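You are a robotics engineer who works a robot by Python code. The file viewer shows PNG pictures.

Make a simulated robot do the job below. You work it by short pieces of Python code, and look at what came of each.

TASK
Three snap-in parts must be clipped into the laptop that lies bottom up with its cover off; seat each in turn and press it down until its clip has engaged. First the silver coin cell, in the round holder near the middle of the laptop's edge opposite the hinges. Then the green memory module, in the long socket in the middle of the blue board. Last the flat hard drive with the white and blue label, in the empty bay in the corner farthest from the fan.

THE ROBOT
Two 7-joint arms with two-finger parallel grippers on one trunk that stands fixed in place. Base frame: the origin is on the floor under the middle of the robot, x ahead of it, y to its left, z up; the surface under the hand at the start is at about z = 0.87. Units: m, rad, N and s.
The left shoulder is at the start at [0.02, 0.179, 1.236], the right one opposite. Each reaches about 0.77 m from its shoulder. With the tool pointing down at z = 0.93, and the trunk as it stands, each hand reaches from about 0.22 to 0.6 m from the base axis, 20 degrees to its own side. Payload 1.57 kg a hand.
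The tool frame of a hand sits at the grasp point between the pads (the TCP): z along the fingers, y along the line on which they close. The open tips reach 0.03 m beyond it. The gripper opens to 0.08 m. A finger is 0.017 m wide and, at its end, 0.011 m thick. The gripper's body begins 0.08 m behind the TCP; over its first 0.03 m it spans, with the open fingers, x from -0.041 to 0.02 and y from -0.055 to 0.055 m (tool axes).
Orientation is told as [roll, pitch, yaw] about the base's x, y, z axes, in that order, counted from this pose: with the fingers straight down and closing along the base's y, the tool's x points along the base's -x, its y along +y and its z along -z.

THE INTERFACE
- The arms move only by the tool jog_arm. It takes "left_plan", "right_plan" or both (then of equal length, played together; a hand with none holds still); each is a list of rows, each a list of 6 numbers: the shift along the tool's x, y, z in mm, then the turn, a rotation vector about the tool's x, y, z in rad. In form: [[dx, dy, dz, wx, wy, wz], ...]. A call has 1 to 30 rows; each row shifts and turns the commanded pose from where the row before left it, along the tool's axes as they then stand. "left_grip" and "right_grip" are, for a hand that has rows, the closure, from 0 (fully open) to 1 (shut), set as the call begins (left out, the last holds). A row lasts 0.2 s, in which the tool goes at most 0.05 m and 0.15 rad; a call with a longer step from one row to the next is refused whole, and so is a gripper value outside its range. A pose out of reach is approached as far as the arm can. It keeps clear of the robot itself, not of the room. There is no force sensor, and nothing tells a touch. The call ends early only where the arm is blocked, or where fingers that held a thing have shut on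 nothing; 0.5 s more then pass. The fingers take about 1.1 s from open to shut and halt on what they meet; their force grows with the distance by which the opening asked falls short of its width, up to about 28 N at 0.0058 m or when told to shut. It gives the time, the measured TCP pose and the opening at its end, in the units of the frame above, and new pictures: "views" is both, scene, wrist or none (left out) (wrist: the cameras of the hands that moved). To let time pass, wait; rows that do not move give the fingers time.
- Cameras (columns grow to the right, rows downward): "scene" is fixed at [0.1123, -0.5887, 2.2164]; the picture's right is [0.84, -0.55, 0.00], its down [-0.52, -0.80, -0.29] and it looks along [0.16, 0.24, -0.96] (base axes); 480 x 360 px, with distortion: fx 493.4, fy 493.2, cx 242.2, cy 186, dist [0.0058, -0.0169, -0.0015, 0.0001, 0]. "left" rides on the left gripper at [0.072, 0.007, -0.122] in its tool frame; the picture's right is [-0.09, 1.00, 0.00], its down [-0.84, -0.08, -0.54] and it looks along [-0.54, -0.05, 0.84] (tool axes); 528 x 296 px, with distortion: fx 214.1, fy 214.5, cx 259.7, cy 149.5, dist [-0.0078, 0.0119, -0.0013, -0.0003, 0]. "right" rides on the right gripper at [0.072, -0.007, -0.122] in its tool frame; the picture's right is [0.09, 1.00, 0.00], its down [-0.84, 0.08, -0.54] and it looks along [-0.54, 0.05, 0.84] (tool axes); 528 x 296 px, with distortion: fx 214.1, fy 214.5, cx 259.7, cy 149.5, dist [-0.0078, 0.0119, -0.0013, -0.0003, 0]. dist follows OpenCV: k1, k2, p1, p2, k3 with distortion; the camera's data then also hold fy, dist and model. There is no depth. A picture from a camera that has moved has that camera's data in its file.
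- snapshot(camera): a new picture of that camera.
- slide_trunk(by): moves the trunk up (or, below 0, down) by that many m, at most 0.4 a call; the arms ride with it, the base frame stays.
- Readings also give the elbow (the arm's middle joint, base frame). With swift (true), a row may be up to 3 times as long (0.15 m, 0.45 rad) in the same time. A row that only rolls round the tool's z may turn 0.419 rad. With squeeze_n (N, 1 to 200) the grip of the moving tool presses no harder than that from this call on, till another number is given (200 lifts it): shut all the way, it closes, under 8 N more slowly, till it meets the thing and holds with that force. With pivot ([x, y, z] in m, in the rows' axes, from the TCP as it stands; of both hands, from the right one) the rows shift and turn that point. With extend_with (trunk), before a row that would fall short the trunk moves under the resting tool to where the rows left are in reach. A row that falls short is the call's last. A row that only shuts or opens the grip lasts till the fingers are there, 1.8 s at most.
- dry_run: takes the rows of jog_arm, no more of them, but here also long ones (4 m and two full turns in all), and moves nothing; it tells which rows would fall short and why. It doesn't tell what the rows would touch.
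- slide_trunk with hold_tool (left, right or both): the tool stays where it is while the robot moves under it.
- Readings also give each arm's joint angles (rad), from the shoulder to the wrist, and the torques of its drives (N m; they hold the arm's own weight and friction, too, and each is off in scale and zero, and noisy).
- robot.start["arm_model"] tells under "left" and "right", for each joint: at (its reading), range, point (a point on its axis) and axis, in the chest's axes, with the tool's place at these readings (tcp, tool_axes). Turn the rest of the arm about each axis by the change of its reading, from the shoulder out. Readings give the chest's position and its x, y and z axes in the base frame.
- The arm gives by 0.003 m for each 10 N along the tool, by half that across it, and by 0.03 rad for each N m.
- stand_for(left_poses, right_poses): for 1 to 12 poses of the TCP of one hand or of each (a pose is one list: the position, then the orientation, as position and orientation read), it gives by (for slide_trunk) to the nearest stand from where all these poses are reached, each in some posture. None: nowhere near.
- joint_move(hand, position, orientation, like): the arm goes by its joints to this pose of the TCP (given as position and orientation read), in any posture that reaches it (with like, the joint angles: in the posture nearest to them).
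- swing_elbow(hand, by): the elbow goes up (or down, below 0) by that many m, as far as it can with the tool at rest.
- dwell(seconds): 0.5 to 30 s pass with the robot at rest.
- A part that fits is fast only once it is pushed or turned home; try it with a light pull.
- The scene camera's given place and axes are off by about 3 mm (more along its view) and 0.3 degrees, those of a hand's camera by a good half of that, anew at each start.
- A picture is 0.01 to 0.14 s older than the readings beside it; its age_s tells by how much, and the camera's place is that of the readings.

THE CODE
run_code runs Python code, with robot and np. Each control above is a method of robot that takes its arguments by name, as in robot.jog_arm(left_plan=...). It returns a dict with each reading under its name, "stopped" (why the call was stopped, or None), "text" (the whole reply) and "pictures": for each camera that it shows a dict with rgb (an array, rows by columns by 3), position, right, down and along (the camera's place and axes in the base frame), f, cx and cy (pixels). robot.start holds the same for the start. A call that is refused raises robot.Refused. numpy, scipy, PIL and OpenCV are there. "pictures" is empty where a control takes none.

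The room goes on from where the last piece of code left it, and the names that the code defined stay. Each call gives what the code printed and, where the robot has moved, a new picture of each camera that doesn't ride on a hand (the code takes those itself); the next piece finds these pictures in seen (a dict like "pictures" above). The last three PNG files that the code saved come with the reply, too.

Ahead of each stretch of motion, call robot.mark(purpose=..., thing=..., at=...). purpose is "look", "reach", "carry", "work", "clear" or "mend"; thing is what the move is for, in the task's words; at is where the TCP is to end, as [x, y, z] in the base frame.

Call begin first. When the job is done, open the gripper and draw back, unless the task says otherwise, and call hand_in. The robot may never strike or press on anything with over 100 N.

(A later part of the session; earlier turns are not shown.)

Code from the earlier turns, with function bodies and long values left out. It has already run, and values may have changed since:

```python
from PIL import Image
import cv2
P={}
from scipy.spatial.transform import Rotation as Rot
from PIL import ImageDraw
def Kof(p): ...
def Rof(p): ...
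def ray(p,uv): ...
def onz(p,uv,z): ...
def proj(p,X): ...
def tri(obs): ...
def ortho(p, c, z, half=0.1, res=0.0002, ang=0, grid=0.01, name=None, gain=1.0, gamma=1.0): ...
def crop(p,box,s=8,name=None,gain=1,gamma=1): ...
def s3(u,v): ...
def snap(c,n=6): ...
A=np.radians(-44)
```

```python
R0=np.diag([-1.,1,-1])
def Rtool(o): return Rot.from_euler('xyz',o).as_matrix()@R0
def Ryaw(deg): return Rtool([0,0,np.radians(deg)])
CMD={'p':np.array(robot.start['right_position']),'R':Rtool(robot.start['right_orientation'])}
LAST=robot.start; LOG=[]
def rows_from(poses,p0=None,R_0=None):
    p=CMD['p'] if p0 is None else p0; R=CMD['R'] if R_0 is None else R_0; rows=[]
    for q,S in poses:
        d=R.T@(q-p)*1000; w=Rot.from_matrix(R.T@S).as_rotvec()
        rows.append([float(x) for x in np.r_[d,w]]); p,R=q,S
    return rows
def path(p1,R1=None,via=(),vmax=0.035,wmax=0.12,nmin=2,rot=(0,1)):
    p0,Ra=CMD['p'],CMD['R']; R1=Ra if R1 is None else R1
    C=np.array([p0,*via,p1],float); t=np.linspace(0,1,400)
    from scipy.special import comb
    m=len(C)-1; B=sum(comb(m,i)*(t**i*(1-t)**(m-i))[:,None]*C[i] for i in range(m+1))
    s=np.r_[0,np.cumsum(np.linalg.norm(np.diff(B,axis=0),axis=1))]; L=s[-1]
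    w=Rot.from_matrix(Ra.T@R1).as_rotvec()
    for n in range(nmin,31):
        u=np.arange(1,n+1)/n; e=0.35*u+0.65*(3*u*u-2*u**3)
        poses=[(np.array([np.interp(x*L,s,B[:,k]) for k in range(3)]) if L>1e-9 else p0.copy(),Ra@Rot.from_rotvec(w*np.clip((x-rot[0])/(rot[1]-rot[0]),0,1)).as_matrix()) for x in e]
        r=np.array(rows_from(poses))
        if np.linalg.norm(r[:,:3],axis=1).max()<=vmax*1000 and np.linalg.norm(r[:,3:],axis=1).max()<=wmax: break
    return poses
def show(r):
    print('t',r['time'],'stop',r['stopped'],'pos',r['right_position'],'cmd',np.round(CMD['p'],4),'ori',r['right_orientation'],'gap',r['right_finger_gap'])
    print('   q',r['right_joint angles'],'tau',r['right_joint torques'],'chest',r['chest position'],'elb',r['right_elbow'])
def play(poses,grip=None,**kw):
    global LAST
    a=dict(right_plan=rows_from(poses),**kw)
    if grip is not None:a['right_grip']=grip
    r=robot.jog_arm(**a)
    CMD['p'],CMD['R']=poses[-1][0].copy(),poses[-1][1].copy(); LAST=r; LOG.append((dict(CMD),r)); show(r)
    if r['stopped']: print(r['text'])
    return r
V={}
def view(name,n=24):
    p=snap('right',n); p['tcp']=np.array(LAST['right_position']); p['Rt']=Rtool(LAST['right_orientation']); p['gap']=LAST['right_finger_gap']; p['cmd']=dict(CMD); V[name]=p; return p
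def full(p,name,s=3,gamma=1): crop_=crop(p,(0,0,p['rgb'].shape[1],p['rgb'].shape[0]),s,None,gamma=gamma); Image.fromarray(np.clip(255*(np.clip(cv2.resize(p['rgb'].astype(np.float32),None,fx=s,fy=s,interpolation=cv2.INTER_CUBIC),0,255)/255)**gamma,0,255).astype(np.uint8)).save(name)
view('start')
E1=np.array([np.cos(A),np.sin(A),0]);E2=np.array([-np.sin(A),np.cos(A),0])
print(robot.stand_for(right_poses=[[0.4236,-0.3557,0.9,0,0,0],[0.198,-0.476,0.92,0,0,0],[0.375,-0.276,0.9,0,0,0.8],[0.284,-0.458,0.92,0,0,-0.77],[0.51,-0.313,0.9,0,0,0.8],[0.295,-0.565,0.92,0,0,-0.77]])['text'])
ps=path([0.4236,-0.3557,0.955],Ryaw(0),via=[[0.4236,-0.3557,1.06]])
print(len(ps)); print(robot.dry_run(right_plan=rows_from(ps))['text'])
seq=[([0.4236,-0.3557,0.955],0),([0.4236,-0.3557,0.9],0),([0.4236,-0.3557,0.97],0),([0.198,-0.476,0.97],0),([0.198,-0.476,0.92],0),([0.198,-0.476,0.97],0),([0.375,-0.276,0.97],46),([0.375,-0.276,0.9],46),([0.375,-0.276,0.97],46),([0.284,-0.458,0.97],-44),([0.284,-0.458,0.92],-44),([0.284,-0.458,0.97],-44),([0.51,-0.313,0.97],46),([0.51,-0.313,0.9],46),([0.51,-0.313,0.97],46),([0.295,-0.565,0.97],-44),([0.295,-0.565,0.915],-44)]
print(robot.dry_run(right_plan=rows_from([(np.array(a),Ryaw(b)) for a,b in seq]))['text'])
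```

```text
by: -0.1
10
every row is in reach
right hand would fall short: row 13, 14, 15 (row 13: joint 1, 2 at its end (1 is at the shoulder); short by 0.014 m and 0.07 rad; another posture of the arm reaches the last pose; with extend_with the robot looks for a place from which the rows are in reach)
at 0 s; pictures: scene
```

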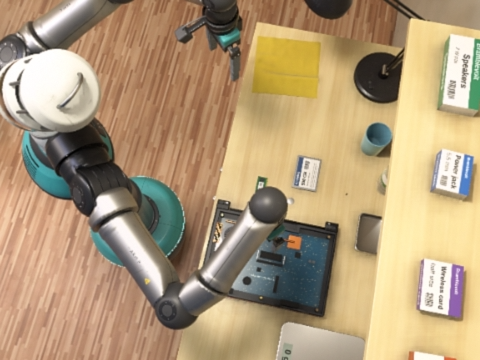

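```python
from scipy.optimize import least_squares
M=robot.start['arm_model']['right']; RNG=np.array(M['range'])
def fk(q,chest=(0,0,1.2364),allp=False):
    R=np.eye(3);t=np.zeros(3);pts=[];axs=[]
    for i in range(7):
        a=np.array(M['axis'][i]);a/=np.linalg.norm(a);c=np.array(M['point'][i])
        pts.append(R@c+t+chest);axs.append(R@a)
        Ri=Rot.from_rotvec(a*(q[i]-M['at'][i])).as_matrix()
        t=R@(c-Ri@c)+t;R=R@Ri
    p=R@np.array(M['tcp'])+t+chest; Rt=R@np.array(M['tool_axes']).T
    return (p,Rt,np.array(pts),np.array(axs)) if allp else (p,Rt)
print(fk(robot.start['right_joint angles'],allp=True))
def ik(p,R,q0,cz):
    mid=RNG.mean(1);hw=(RNG[:,1]-RNG[:,0])/2
    def f(q):
        a,b=fk(q,(0,0,cz)); return np.r_[(a-p)*100,Rot.from_matrix(b.T@R).as_rotvec()*30,0.05*((q-mid)/hw)**4]
    s=least_squares(f,np.clip(q0,RNG[:,0]+1e-3,RNG[:,1]-1e-3),bounds=(RNG[:,0],RNG[:,1])); return s.x,np.linalg.norm(s.fun[:6])
for dz in (0,-0.05,-0.1):
    print(dz); q=np.array(robot.start['right_joint angles'])
    for a,b in seq:
        q,e=ik(np.array(a),Ryaw(b),q,1.2364+dz); print(a,b,np.round(q,2),round(e,3),np.round(fk(q,(0,0,1.2364+dz),True)[2][3],2))
for k in [[0.4236,-0.3557,0.9,0,0,0],[0.198,-0.476,0.92,0,0,0],[0.375,-0.276,0.9,0,0,0.8],[0.284,-0.458,0.92,0,0,-0.77],[0.51,-0.313,0.9,0,0,0.8],[0.295,-0.565,0.92,0,0,-0.77]]:
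    print(k,robot.stand_for(right_poses=[k])['text'])
```

```text
(array([ 0.27406622, -0.42278936,  1.14069703]), array([[-9.99999540e-01,  1.07392415e-03,  1.28735485e-04],
       [ 1.07387602e-03,  1.00000008e+00, -3.69932775e-04],
       [-1.28582619e-04, -3.69794359e-04, -1.00000053e+00]]), array([[ 0.02      , -0.1132    ,  1.2364    ],
       [ 0.02      , -0.1792    ,  1.2364    ],
       [ 0.01697811, -0.26639734,  1.23186324],
       [ 0.03541321, -0.47140363,  1.23340489],
       [ 0.11686812, -0.4742189 ,  1.27279019],
       [ 0.27403924, -0.42264268,  1.35069719],
       [ 0.27404629, -0.42270252,  1.29569713]]), array([[ 0.00000000e+00, -1.00000000e+00,  0.00000000e+00],
       [-8.33672826e-01,  0.00000000e+00,  5.52258652e-01],
       [-3.46489680e-02, -9.98029160e-01, -5.23186777e-02],
       [-4.35421352e-01, -3.20128264e-02,  8.99657393e-01],
       [ 8.59568163e-01,  2.82184717e-01,  4.26045019e-01],
       [ 3.11717594e-01, -9.50174732e-01,  3.46740376e-04],
       [ 1.28735407e-04, -3.69932551e-04, -9.99999923e-01]]))
0
[0.4236, -0.3557, 0.955] 0 [-1.02  2.28  0.41  1.51  2.06 -0.92  0.28] 0.0 [ 0.2  -0.39  1.32]
[0.4236, -0.3557, 0.9] 0 [-1.15  2.41  0.28  1.44  2.23 -0.72  0.18] 0.001 [ 0.23 -0.37  1.3 ]
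[0.4236, -0.3557, 0.97] 0 [-0.99  2.27  0.42  1.53  2.05 -0.96  0.28] 0.0 [ 0.2  -0.4   1.32]
[0.198, -0.476, 0.97] 0 [ 0.81  1.98 -1.28  2.    1.67 -1.08  0.04] 0.0 [-0.04 -0.46  1.31]
[0.198, -0.476, 0.92] 0 [ 0.61  1.9  -1.27  1.95  1.62 -0.89  0.07] 0.0 [-0.01 -0.46  1.3 ]
[0.198, -0.476, 0.97] 0 [ 0.81  1.98 -1.28  2.    1.67 -1.08  0.04] 0.0 [-0.04 -0.46  1.31]
[0.375, -0.276, 0.97] 46 [ 1.45  1.16 -1.62  1.9   1.48 -1.44 -0.06] 0.0 [ 0.16 -0.44  1.22]
[0.375, -0.276, 0.9] 46 [ 1.19  1.11 -1.52  1.82  1.33 -1.33 -0.07] 0.0 [ 0.16 -0.43  1.18]
[0.375, -0.276, 0.97] 46 [ 1.45  1.16 -1.62  1.9   1.48 -1.44 -0.06] 0.0 [ 0.16 -0.44  1.22]
[0.284, -0.458, 0.97] -44 [ 0.17  1.78 -0.56  1.82  1.69 -1.15  0.92] 0.0 [ 0.04 -0.47  1.29]
[0.284, -0.458, 0.92] -44 [ 0.12  1.66 -0.58  1.77  1.57 -1.11  0.94] 0.0 [ 0.04 -0.47  1.25]
[0.284, -0.458, 0.97] -44 [ 0.17  1.78 -0.56  1.82  1.69 -1.15  0.92] 0.0 [ 0.04 -0.47  1.29]
[0.51, -0.313, 0.97] 46 [ 1.48  0.78 -1.62  1.07  1.57 -1.44 -0.51] 0.0 [ 0.25 -0.36  1.21]
[0.51, -0.313, 0.9] 46 [ 1.29  0.72 -1.51  0.96  1.47 -1.35 -0.56] 0.0 [ 0.25 -0.35  1.17]
[0.51, -0.313, 0.97] 46 [ 1.48  0.78 -1.62  1.07  1.57 -1.44 -0.51] 0.0 [ 0.25 -0.36  1.21]
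[0.295, -0.565, 0.97] -44 [-0.23  1.66 -0.09  1.32  1.74 -1.28  0.5 ] 0.0 [ 0.05 -0.47  1.25]
[0.295, -0.565, 0.915] -44 [ 0.67  1.51 -1.01  1.26  1.63 -1.23  0.49] 0.0 [ 0.06 -0.47  1.21]
-0.05
[0.4236, -0.3557, 0.955] 0 [-0.9   2.24  0.45  1.54  2.04 -1.07  0.29] 0.0 [ 0.18 -0.4   1.28]
[0.4236, -0.3557, 0.9] 0 [-1.04  2.29  0.41  1.51  2.06 -0.9   0.27] 0.0 [ 0.21 -0.39  1.27]
[0.4236, -0.3557, 0.97] 0 [-0.87  2.23  0.47  1.55  2.04 -1.11  0.29] 0.0 [ 0.18 -0.4   1.29]
[0.198, -0.476, 0.97] 0 [-0.87  1.08  1.13  2.02  1.37 -1.88 -0.  ] 0.0 [-0.06 -0.45  1.1 ]
[0.198, -0.476, 0.92] 0 [-0.81  1.02  0.96  2.    1.26 -1.78 -0.04] 0.0 [-0.07 -0.44  1.08]
[0.198, -0.476, 0.97] 0 [-0.87  1.08  1.13  2.02  1.37 -1.88 -0.  ] 0.0 [-0.06 -0.45  1.1 ]
[0.375, -0.276, 0.97] 46 [-0.79  2.21  0.5   1.92  1.89 -1.08 -0.14] 0.0 [ 0.17 -0.4   1.3 ]
[0.375, -0.276, 0.9] 46 [-0.96  2.29  0.43  1.88  1.82 -0.86 -0.09] 0.0 [ 0.2  -0.39  1.28]
[0.375, -0.276, 0.97] 46 [-0.79  2.21  0.5   1.92  1.89 -1.08 -0.14] 0.0 [ 0.17 -0.4   1.3 ]
[0.284, -0.458, 0.97] -44 [ 0.24  1.87 -0.53  1.84  1.79 -1.24  0.89] 0.0 [ 0.03 -0.46  1.26]
[0.284, -0.458, 0.92] -44 [ 0.17  1.78 -0.56  1.82  1.69 -1.15  0.92] 0.0 [ 0.04 -0.47  1.24]
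[0.284, -0.458, 0.97] -44 [ 0.24  1.87 -0.53  1.84  1.79 -1.24  0.89] 0.0 [ 0.03 -0.46  1.26]
[0.51, -0.313, 0.97] 46 [ 1.62  0.79 -1.7   1.09  1.65 -1.51 -0.5 ] 0.0 [ 0.25 -0.37  1.19]
[0.51, -0.313, 0.9] 46 [ 1.43  0.76 -1.59  1.05  1.54 -1.41 -0.52] 0.0 [ 0.25 -0.36  1.15]
[0.51, -0.313, 0.97] 46 [ 1.62  0.79 -1.7   1.09  1.65 -1.51 -0.5 ] 0.0 [ 0.25 -0.37  1.19]
[0.295, -0.565, 0.97] -44 [-0.06  1.78 -0.25  1.34  1.85 -1.33  0.49] 0.0 [ 0.05 -0.47  1.24]
[0.295, -0.565, 0.915] -44 [-0.29  1.65 -0.05  1.32  1.74 -1.27  0.5 ] 0.0 [ 0.05 -0.47  1.2 ]
-0.1
[0.4236, -0.3557, 0.955] 0 [-0.81  2.21  0.51  1.54  2.04 -1.22  0.29] 0.0 [ 0.17 -0.4   1.25]
[0.4236, -0.3557, 0.9] 0 [-0.92  2.24  0.45  1.54  2.04 -1.05  0.29] 0.0 [ 0.19 -0.4   1.23]
[0.4236, -0.3557, 0.97] 0 [-0.78  2.21  0.53  1.53  2.04 -1.26  0.29] 0.0 [ 0.17 -0.41  1.25]
[0.198, -0.476, 0.97] 0 [ 0.87  2.09 -1.02  2.01  1.84 -1.36 -0.02] 0.0 [-0.07 -0.44  1.23]
[0.198, -0.476, 0.92] 0 [ 0.88  2.04 -1.18  2.02  1.74 -1.24  0.01] 0.0 [-0.06 -0.45  1.21]
[0.198, -0.476, 0.97] 0 [ 0.87  2.09 -1.02  2.01  1.84 -1.36 -0.02] 0.0 [-0.07 -0.44  1.23]
[0.375, -0.276, 0.97] 46 [ 1.86  1.16 -1.78  1.91  1.7  -1.59 -0.07] 0.0 [ 0.16 -0.44  1.17]
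[0.375, -0.276, 0.9] 46 [ 1.58  1.17 -1.67  1.92  1.54 -1.48 -0.06] 0.0 [ 0.16 -0.44  1.13]
[0.375, -0.276, 0.97] 46 [ 1.86  1.16 -1.78  1.91  1.7  -1.59 -0.07] 0.0 [ 0.16 -0.44  1.17]
[0.284, -0.458, 0.97] -44 [ 0.27  1.94 -0.45  1.83  1.89 -1.33  0.86] 0.0 [ 0.02 -0.45  1.23]
[0.284, -0.458, 0.92] -44 [ 0.24  1.87 -0.53  1.84  1.79 -1.24  0.89] 0.0 [ 0.03 -0.46  1.21]
[0.284, -0.458, 0.97] -44 [ 0.27  1.94 -0.45  1.83  1.89 -1.33  0.86] 0.0 [ 0.02 -0.45  1.23]
[0.51, -0.313, 0.97] 46 [-1.11  2.48  0.78  1.08  2.14 -1.34 -0.6 ] 0.0 [ 0.25 -0.34  1.23]
[0.51, -0.313, 0.9] 46 [-1.15  2.57  0.51  1.1   2.34 -1.09 -0.67] 0.129 [ 0.26 -0.33  1.22]
[0.51, -0.313, 0.97] 46 [-1.11  2.48  0.78  1.08  2.14 -1.34 -0.6 ] 0.0 [ 0.25 -0.34  1.23]
[0.295, -0.565, 0.97] -44 [-0.02  1.87 -0.25  1.33  1.93 -1.4   0.46] 0.0 [ 0.05 -0.46  1.22]
[0.295, -0.565, 0.915] -44 [-0.06  1.77 -0.25  1.34  1.84 -1.32  0.49] 0.0 [ 0.05 -0.47  1.18]
[0.4236, -0.3557, 0.9, 0, 0, 0] by: -0.1
[0.198, -0.476, 0.92, 0, 0, 0] by: 0.0
[0.375, -0.276, 0.9, 0, 0, 0.8] by: 0.0
[0.284, -0.458, 0.92, 0, 0, -0.77] by: 0.0
[0.51, -0.313, 0.9, 0, 0, 0.8] by: -0.1
[0.295, -0.565, 0.92, 0, 0, -0.77] by: -0.1
at 0 s; pictures: scene
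```

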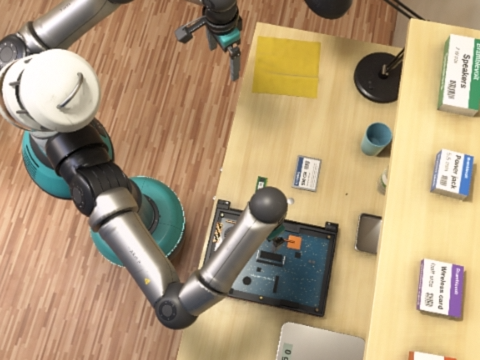

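```python
q0=np.array(robot.start['right_joint angles'])
def ike(p,R,q0,cz,ez):
    def f(q):
        a,b,pts,_=fk(q,(0,0,cz),True); return np.r_[(a-p)*100,Rot.from_matrix(b.T@R).as_rotvec()*30,(pts[3][2]-ez)*5]
    s=least_squares(f,np.clip(q0,RNG[:,0]+1e-3,RNG[:,1]-1e-3),bounds=(RNG[:,0],RNG[:,1])); return s.x,np.linalg.norm(s.fun[:6])
for ez in (1.2,1.17,1.14,1.11):
    q1,e=ike(np.array([0.42,-0.357,1.0]),Ryaw(0),[1.3,1.1,-1.55,1.5,1.5,-1.4,0.3],1.2364,ez); print(ez,np.round(q1,2),e)
    for t in (0.25,.5,.75):
        a,b=fk(q0+(q1-q0)*t); print('   ',np.round(a,3),np.round(Rot.from_matrix(b@R0).as_euler('xyz'),2))
r=robot.dry_run(right_plan=rows_from(ps)); print(r.keys())
```

```text
1.2 [ 1.25  1.14 -1.23  1.56  1.44 -1.62  0.39] 2.1070487331427553e-11
    [ 0.294 -0.425  1.088] [ 0.11  0.01 -0.1 ]
    [ 0.33  -0.402  1.038] [ 0.18  0.03 -0.11]
    [ 0.375 -0.369  1.006] [ 0.15  0.03 -0.06]
1.17 [ 1.02  1.08 -0.89  1.56  1.32 -1.75  0.37] 1.34298353462373e-10
    [ 0.288 -0.435  1.091] [ 0.09  0.01 -0.12]
    [ 0.321 -0.419  1.04 ] [ 0.15  0.03 -0.15]
    [ 0.368 -0.386  1.007] [ 0.13  0.03 -0.09]
1.14 [ 0.85  0.99 -0.61  1.56  1.18 -1.87  0.32] 1.9723675206989378e-14
    [ 0.283 -0.444  1.092] [ 0.07  0.   -0.14]
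    [ 0.312 -0.434  1.04 ] [ 0.12  0.02 -0.17]
    [ 0.361 -0.399  1.005] [ 0.11  0.03 -0.11]
1.11 [ 0.74  0.87 -0.37  1.56  1.01 -2.01  0.25] 2.4353926161346802e-14
    [ 0.276 -0.454  1.092] [ 0.06 -0.   -0.15]
    [ 0.302 -0.449  1.038] [ 0.11  0.02 -0.2 ]
    [ 0.354 -0.411  1.001] [ 0.1   0.03 -0.13]
dict_keys(['stopped', 'text', 'every row is in reach', 'pictures'])
at 0 s; pictures: scene
```

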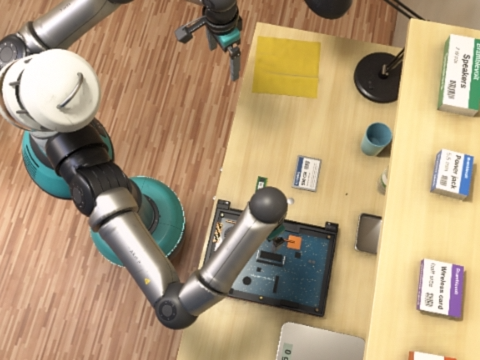

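```python
robot.mark(purpose='reach',thing='silver coin cell',at=[0.4236,-0.3557,0.9])
r=robot.joint_move(hand='right',position=[0.42,-0.357,0.99],orientation=[0,0,0],like=[1.1,1.1,-1.0,1.56,1.36,-1.69,0.37])
CMD={'p':np.array([0.42,-0.357,0.99]),'R':Ryaw(0)};LAST=r;show(r)
p=view('c1'); full(p,'a.png')
S1=snap('scene',4); crop(S1,(190,140,350,330),6,'b.png')
```

```text
t 3.8 stop None pos [0.4196, -0.3566, 0.9896] cmd [ 0.42  -0.357  0.99 ] ori [-0.001, 0.001, -0.003] gap 0.0802
   q [1.096, 1.11, -1.038, 1.553, 1.363, -1.669, 0.382] tau [9.37, 3.7, 5.48, 1.24, -0.04, -0.05, -0.04] chest [0.0002, -0.0001, 1.2367] elb [0.1608, -0.4314, 1.1778]
at 4 s; pictures: scene, a.png, b.png
```

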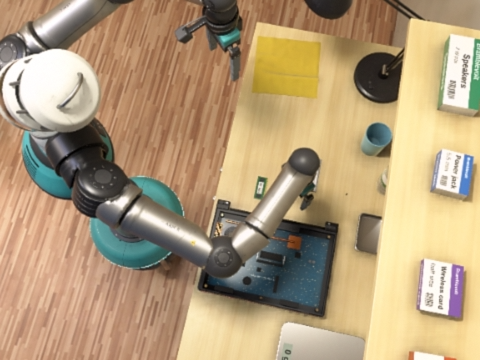

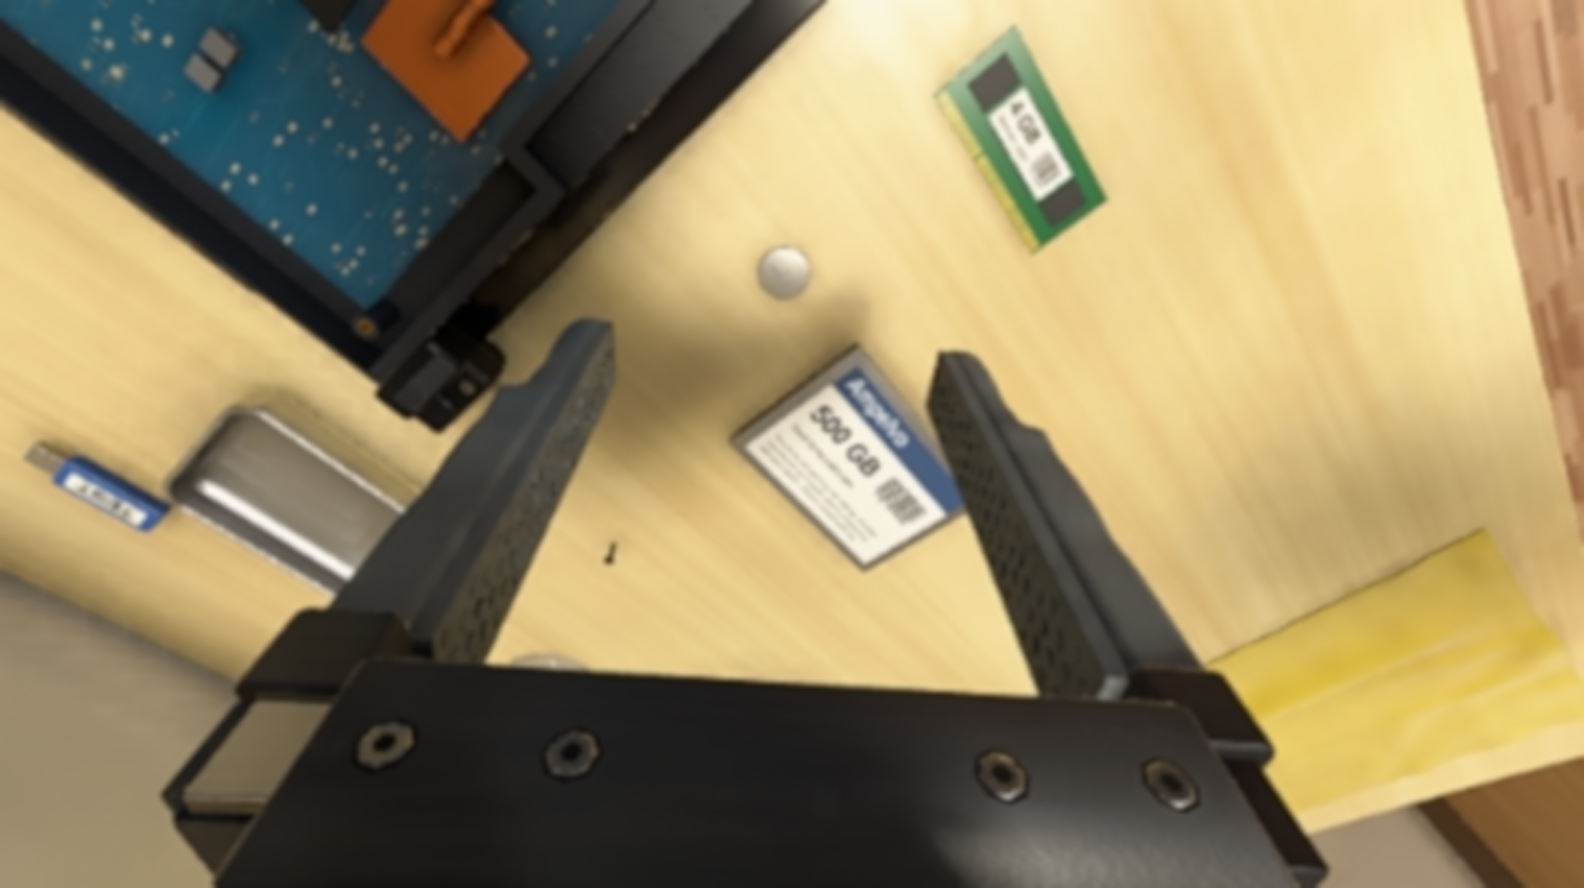

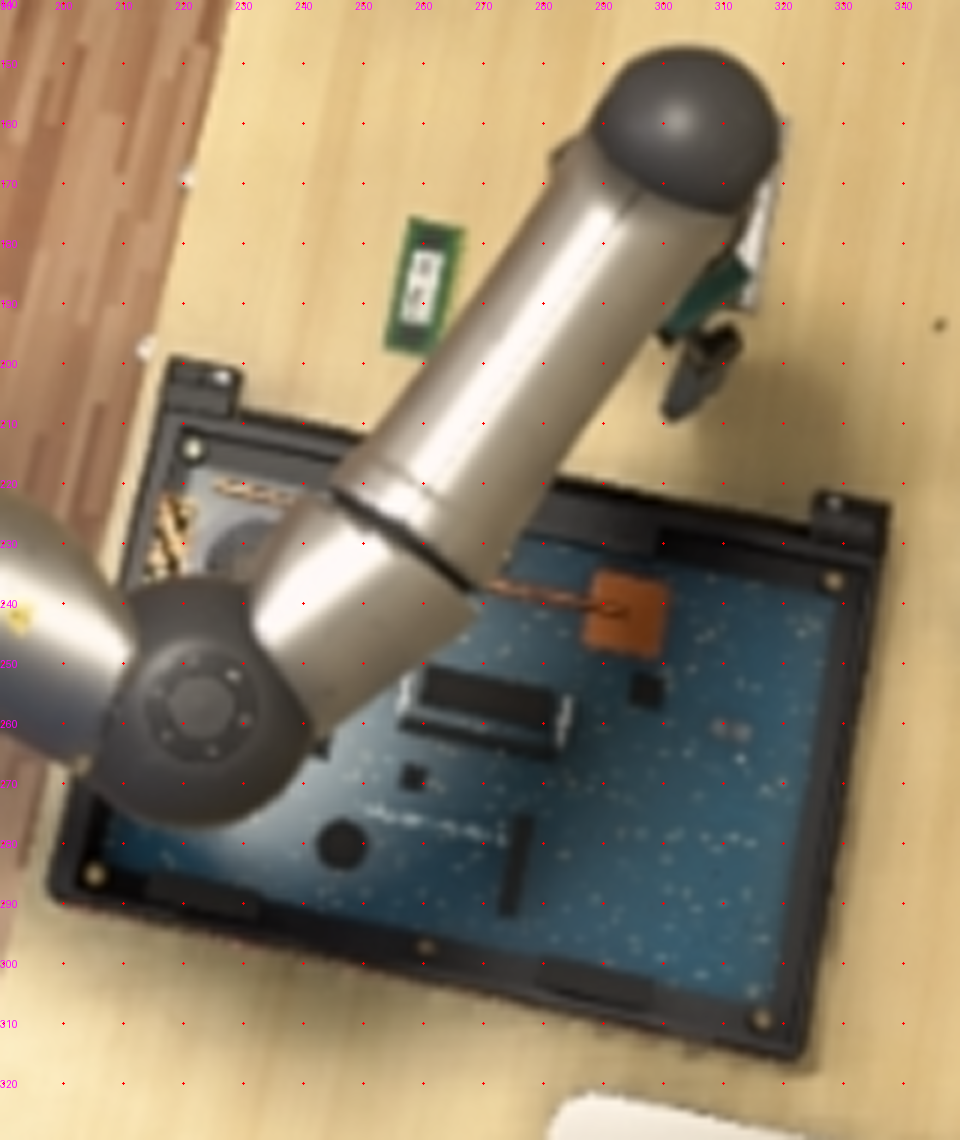

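```python
a,b=V['start'],V['c1']
for n,u,v in [('coin',(855,418),(783.5,272)),('hdd1',(894,456),(858,345)),('hdd2',(822,504),(729,439)),('hdd3',(895,577),(865,570)),('mem',(977,317),(1014,26)),('screw',(743,569),(610,553)),('boss',(642,454),(365,326))]:
    print(n,tri([(a,s3(*u)),(b,s3(*v))]))
crop(b,(180,70,340,200),8,'a.png')
ortho(b,(0.45,-0.32),0.872,half=0.12,res=0.0002,ang=A,grid=0.02,name='b.png')
ortho(a,(0.45,-0.32),0.872,half=0.12,res=0.0002,ang=A,grid=0.02,name='c.png')
for y in(-0.04,0.04):
    for x in (-0.0085,0.0085): print(x,y,proj(b,b['tcp']+b['Rt']@np.array([x,y,0.03])))
print(robot.dry_run(right_plan=rows_from([(np.array(a_),Ryaw(b_)) for a_,b_ in seq]))['text'])
```

```text
coin (array([ 0.42389049, -0.3544856 ,  0.8672115 ]), [array([ 0.2, -0.1]), array([-0.37,  0.2 ])])
hdd1 (array([ 0.44746685, -0.32308522,  0.87623396]), [array([ 0.32, -0.11]), array([-0.57,  0.22])])
hdd2 (array([ 0.49142366, -0.3709175 ,  0.88199337]), [array([-0.05,  0.07]), array([ 0.09, -0.13])])
hdd3 (array([ 0.56550304, -0.30064591,  0.87611931]), [array([-0.01,  0.07]), array([ 0.02, -0.12])])
mem (array([ 0.33921222, -0.29110733,  0.87682095]), [array([0.04, 0.  ]), array([-0.08,  0.01])])
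screw (array([ 0.56404098, -0.42561382,  0.87891711]), [array([ 0.03, -0.24]), array([-0.07,  0.4 ])])
boss (array([ 0.44592073, -0.49967032,  0.89978286]), [array([ 0.1 , -0.21]), array([-0.21,  0.39])])
-0.0085 -0.04 [[207.04075008 127.20182976]]
0.0085 -0.04 [[206.06312431 106.91814159]]
-0.0085 0.04 [[306.4644722  135.28295486]]
0.0085 0.04 [[311.06942127 115.92106954]]
every row is in reach
at 4 s; pictures: scene, a.png, b.png, c.png
```

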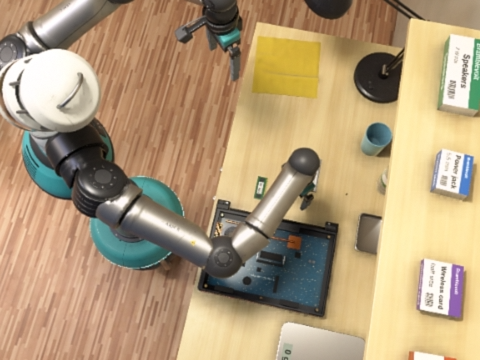

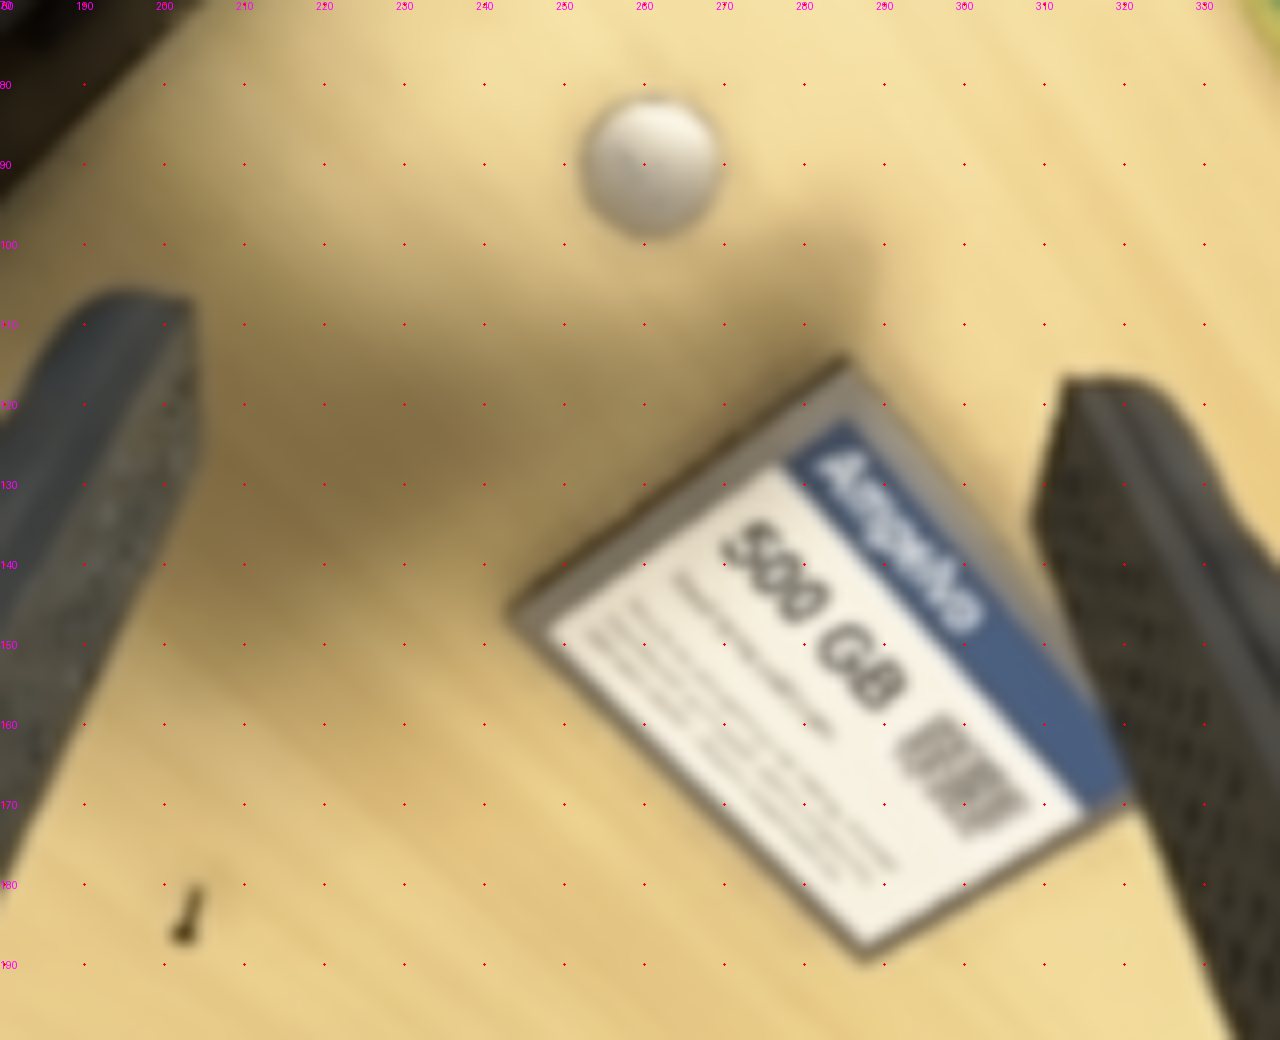

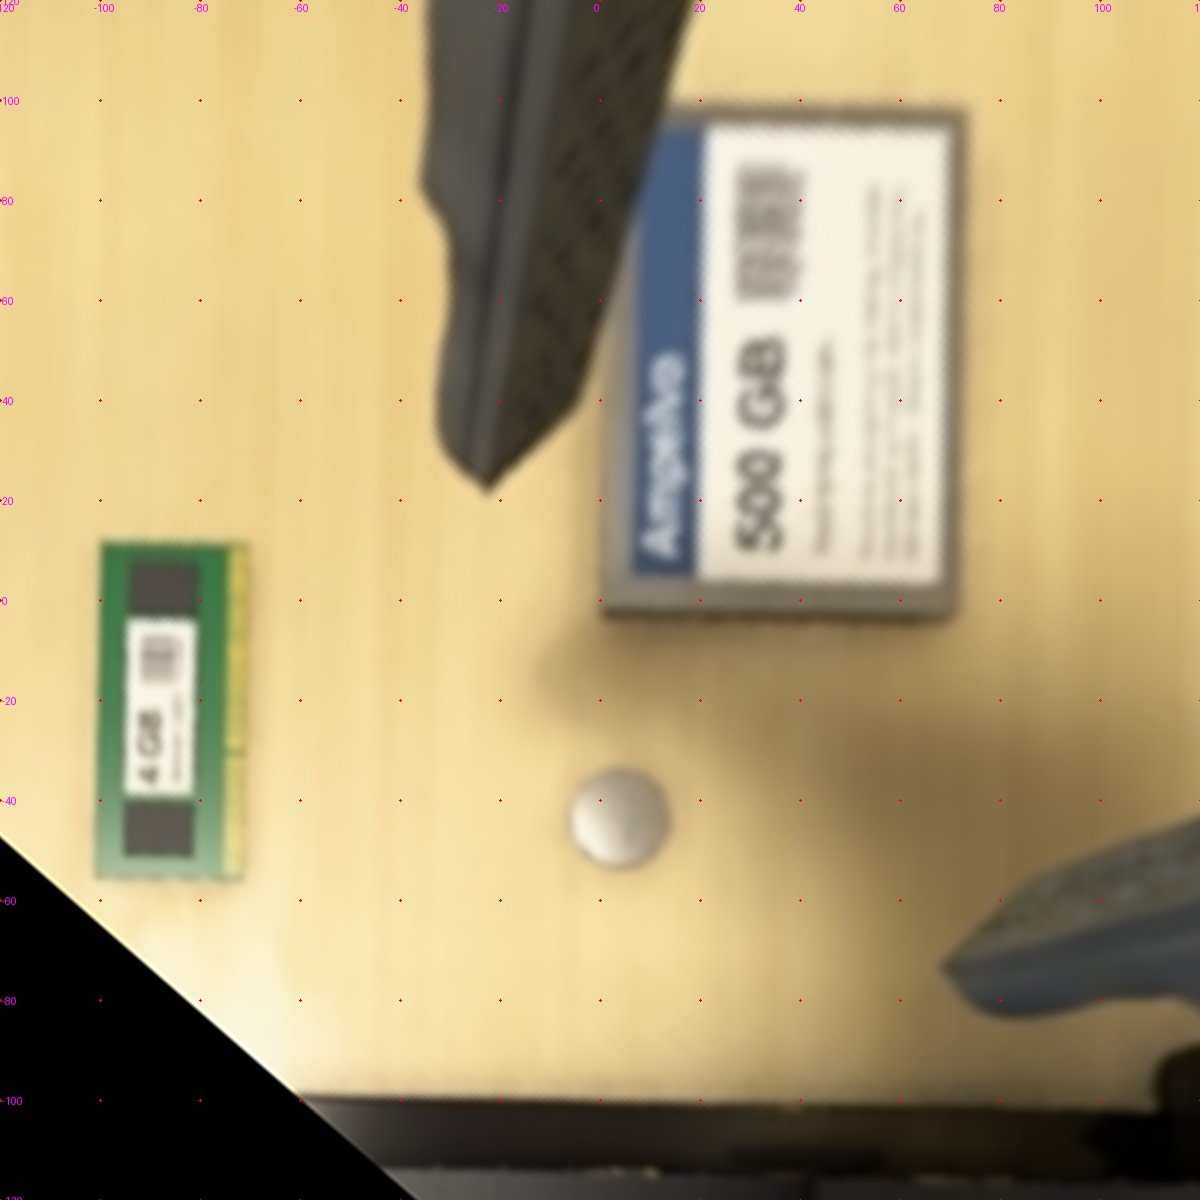

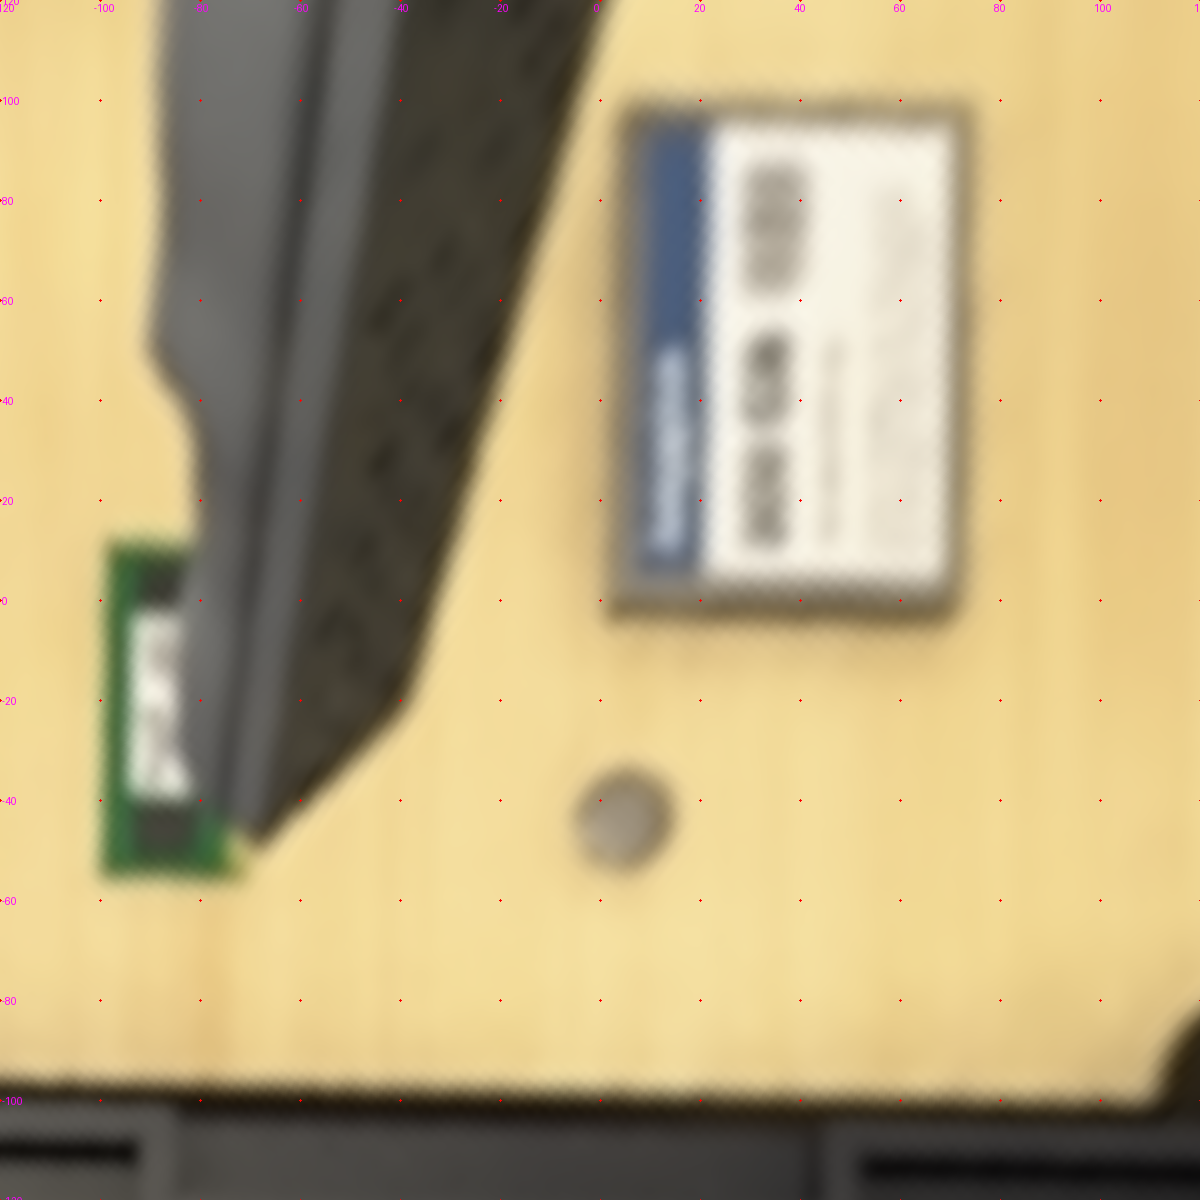

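```python
robot.mark(purpose='reach',thing='silver coin cell',at=[0.4224,-0.3538,0.9])
play(path([0.4224,-0.3538,0.915],vmax=0.025),grip=0.55)
p=view('c2'); full(p,'a.png'); crop(p,(200,70,320,160),10,'b.png')
ortho(p,(0.45,-0.32),0.872,half=0.12,res=0.0002,ang=A,grid=0.02,name='c.png')
def tips(p,z=0.03):
    for y in(-p['gap']/2,p['gap']/2):
        for x in (-0.0085,0.0085): print(x,y,np.round(proj(p,p['tcp']+p['Rt']@np.array([x,y,z])),1))
tips(p)
```

```text
t 5.0 stop None pos [0.4227, -0.3532, 0.915] cmd [ 0.4224 -0.3538  0.915 ] ori [-0.002, 0.001, 0.0] gap 0.0365
   q [0.963, 1.056, -1.075, 1.473, 1.29, -1.499, 0.354] tau [9.33, 5.09, 5.28, 1.61, -0.06, 0.08, 0.06] chest [0.0003, -0.0003, 1.2368] elb [0.1637, -0.4238, 1.1504]
-0.0085 -0.01825 [[235.4 131.1]]
0.0085 -0.01825 [[236.  111.1]]
-0.0085 0.01825 [[280.8 134.7]]
0.0085 0.01825 [[284.  115.1]]
at 5 s; pictures: scene, a.png, b.png, c.png
```

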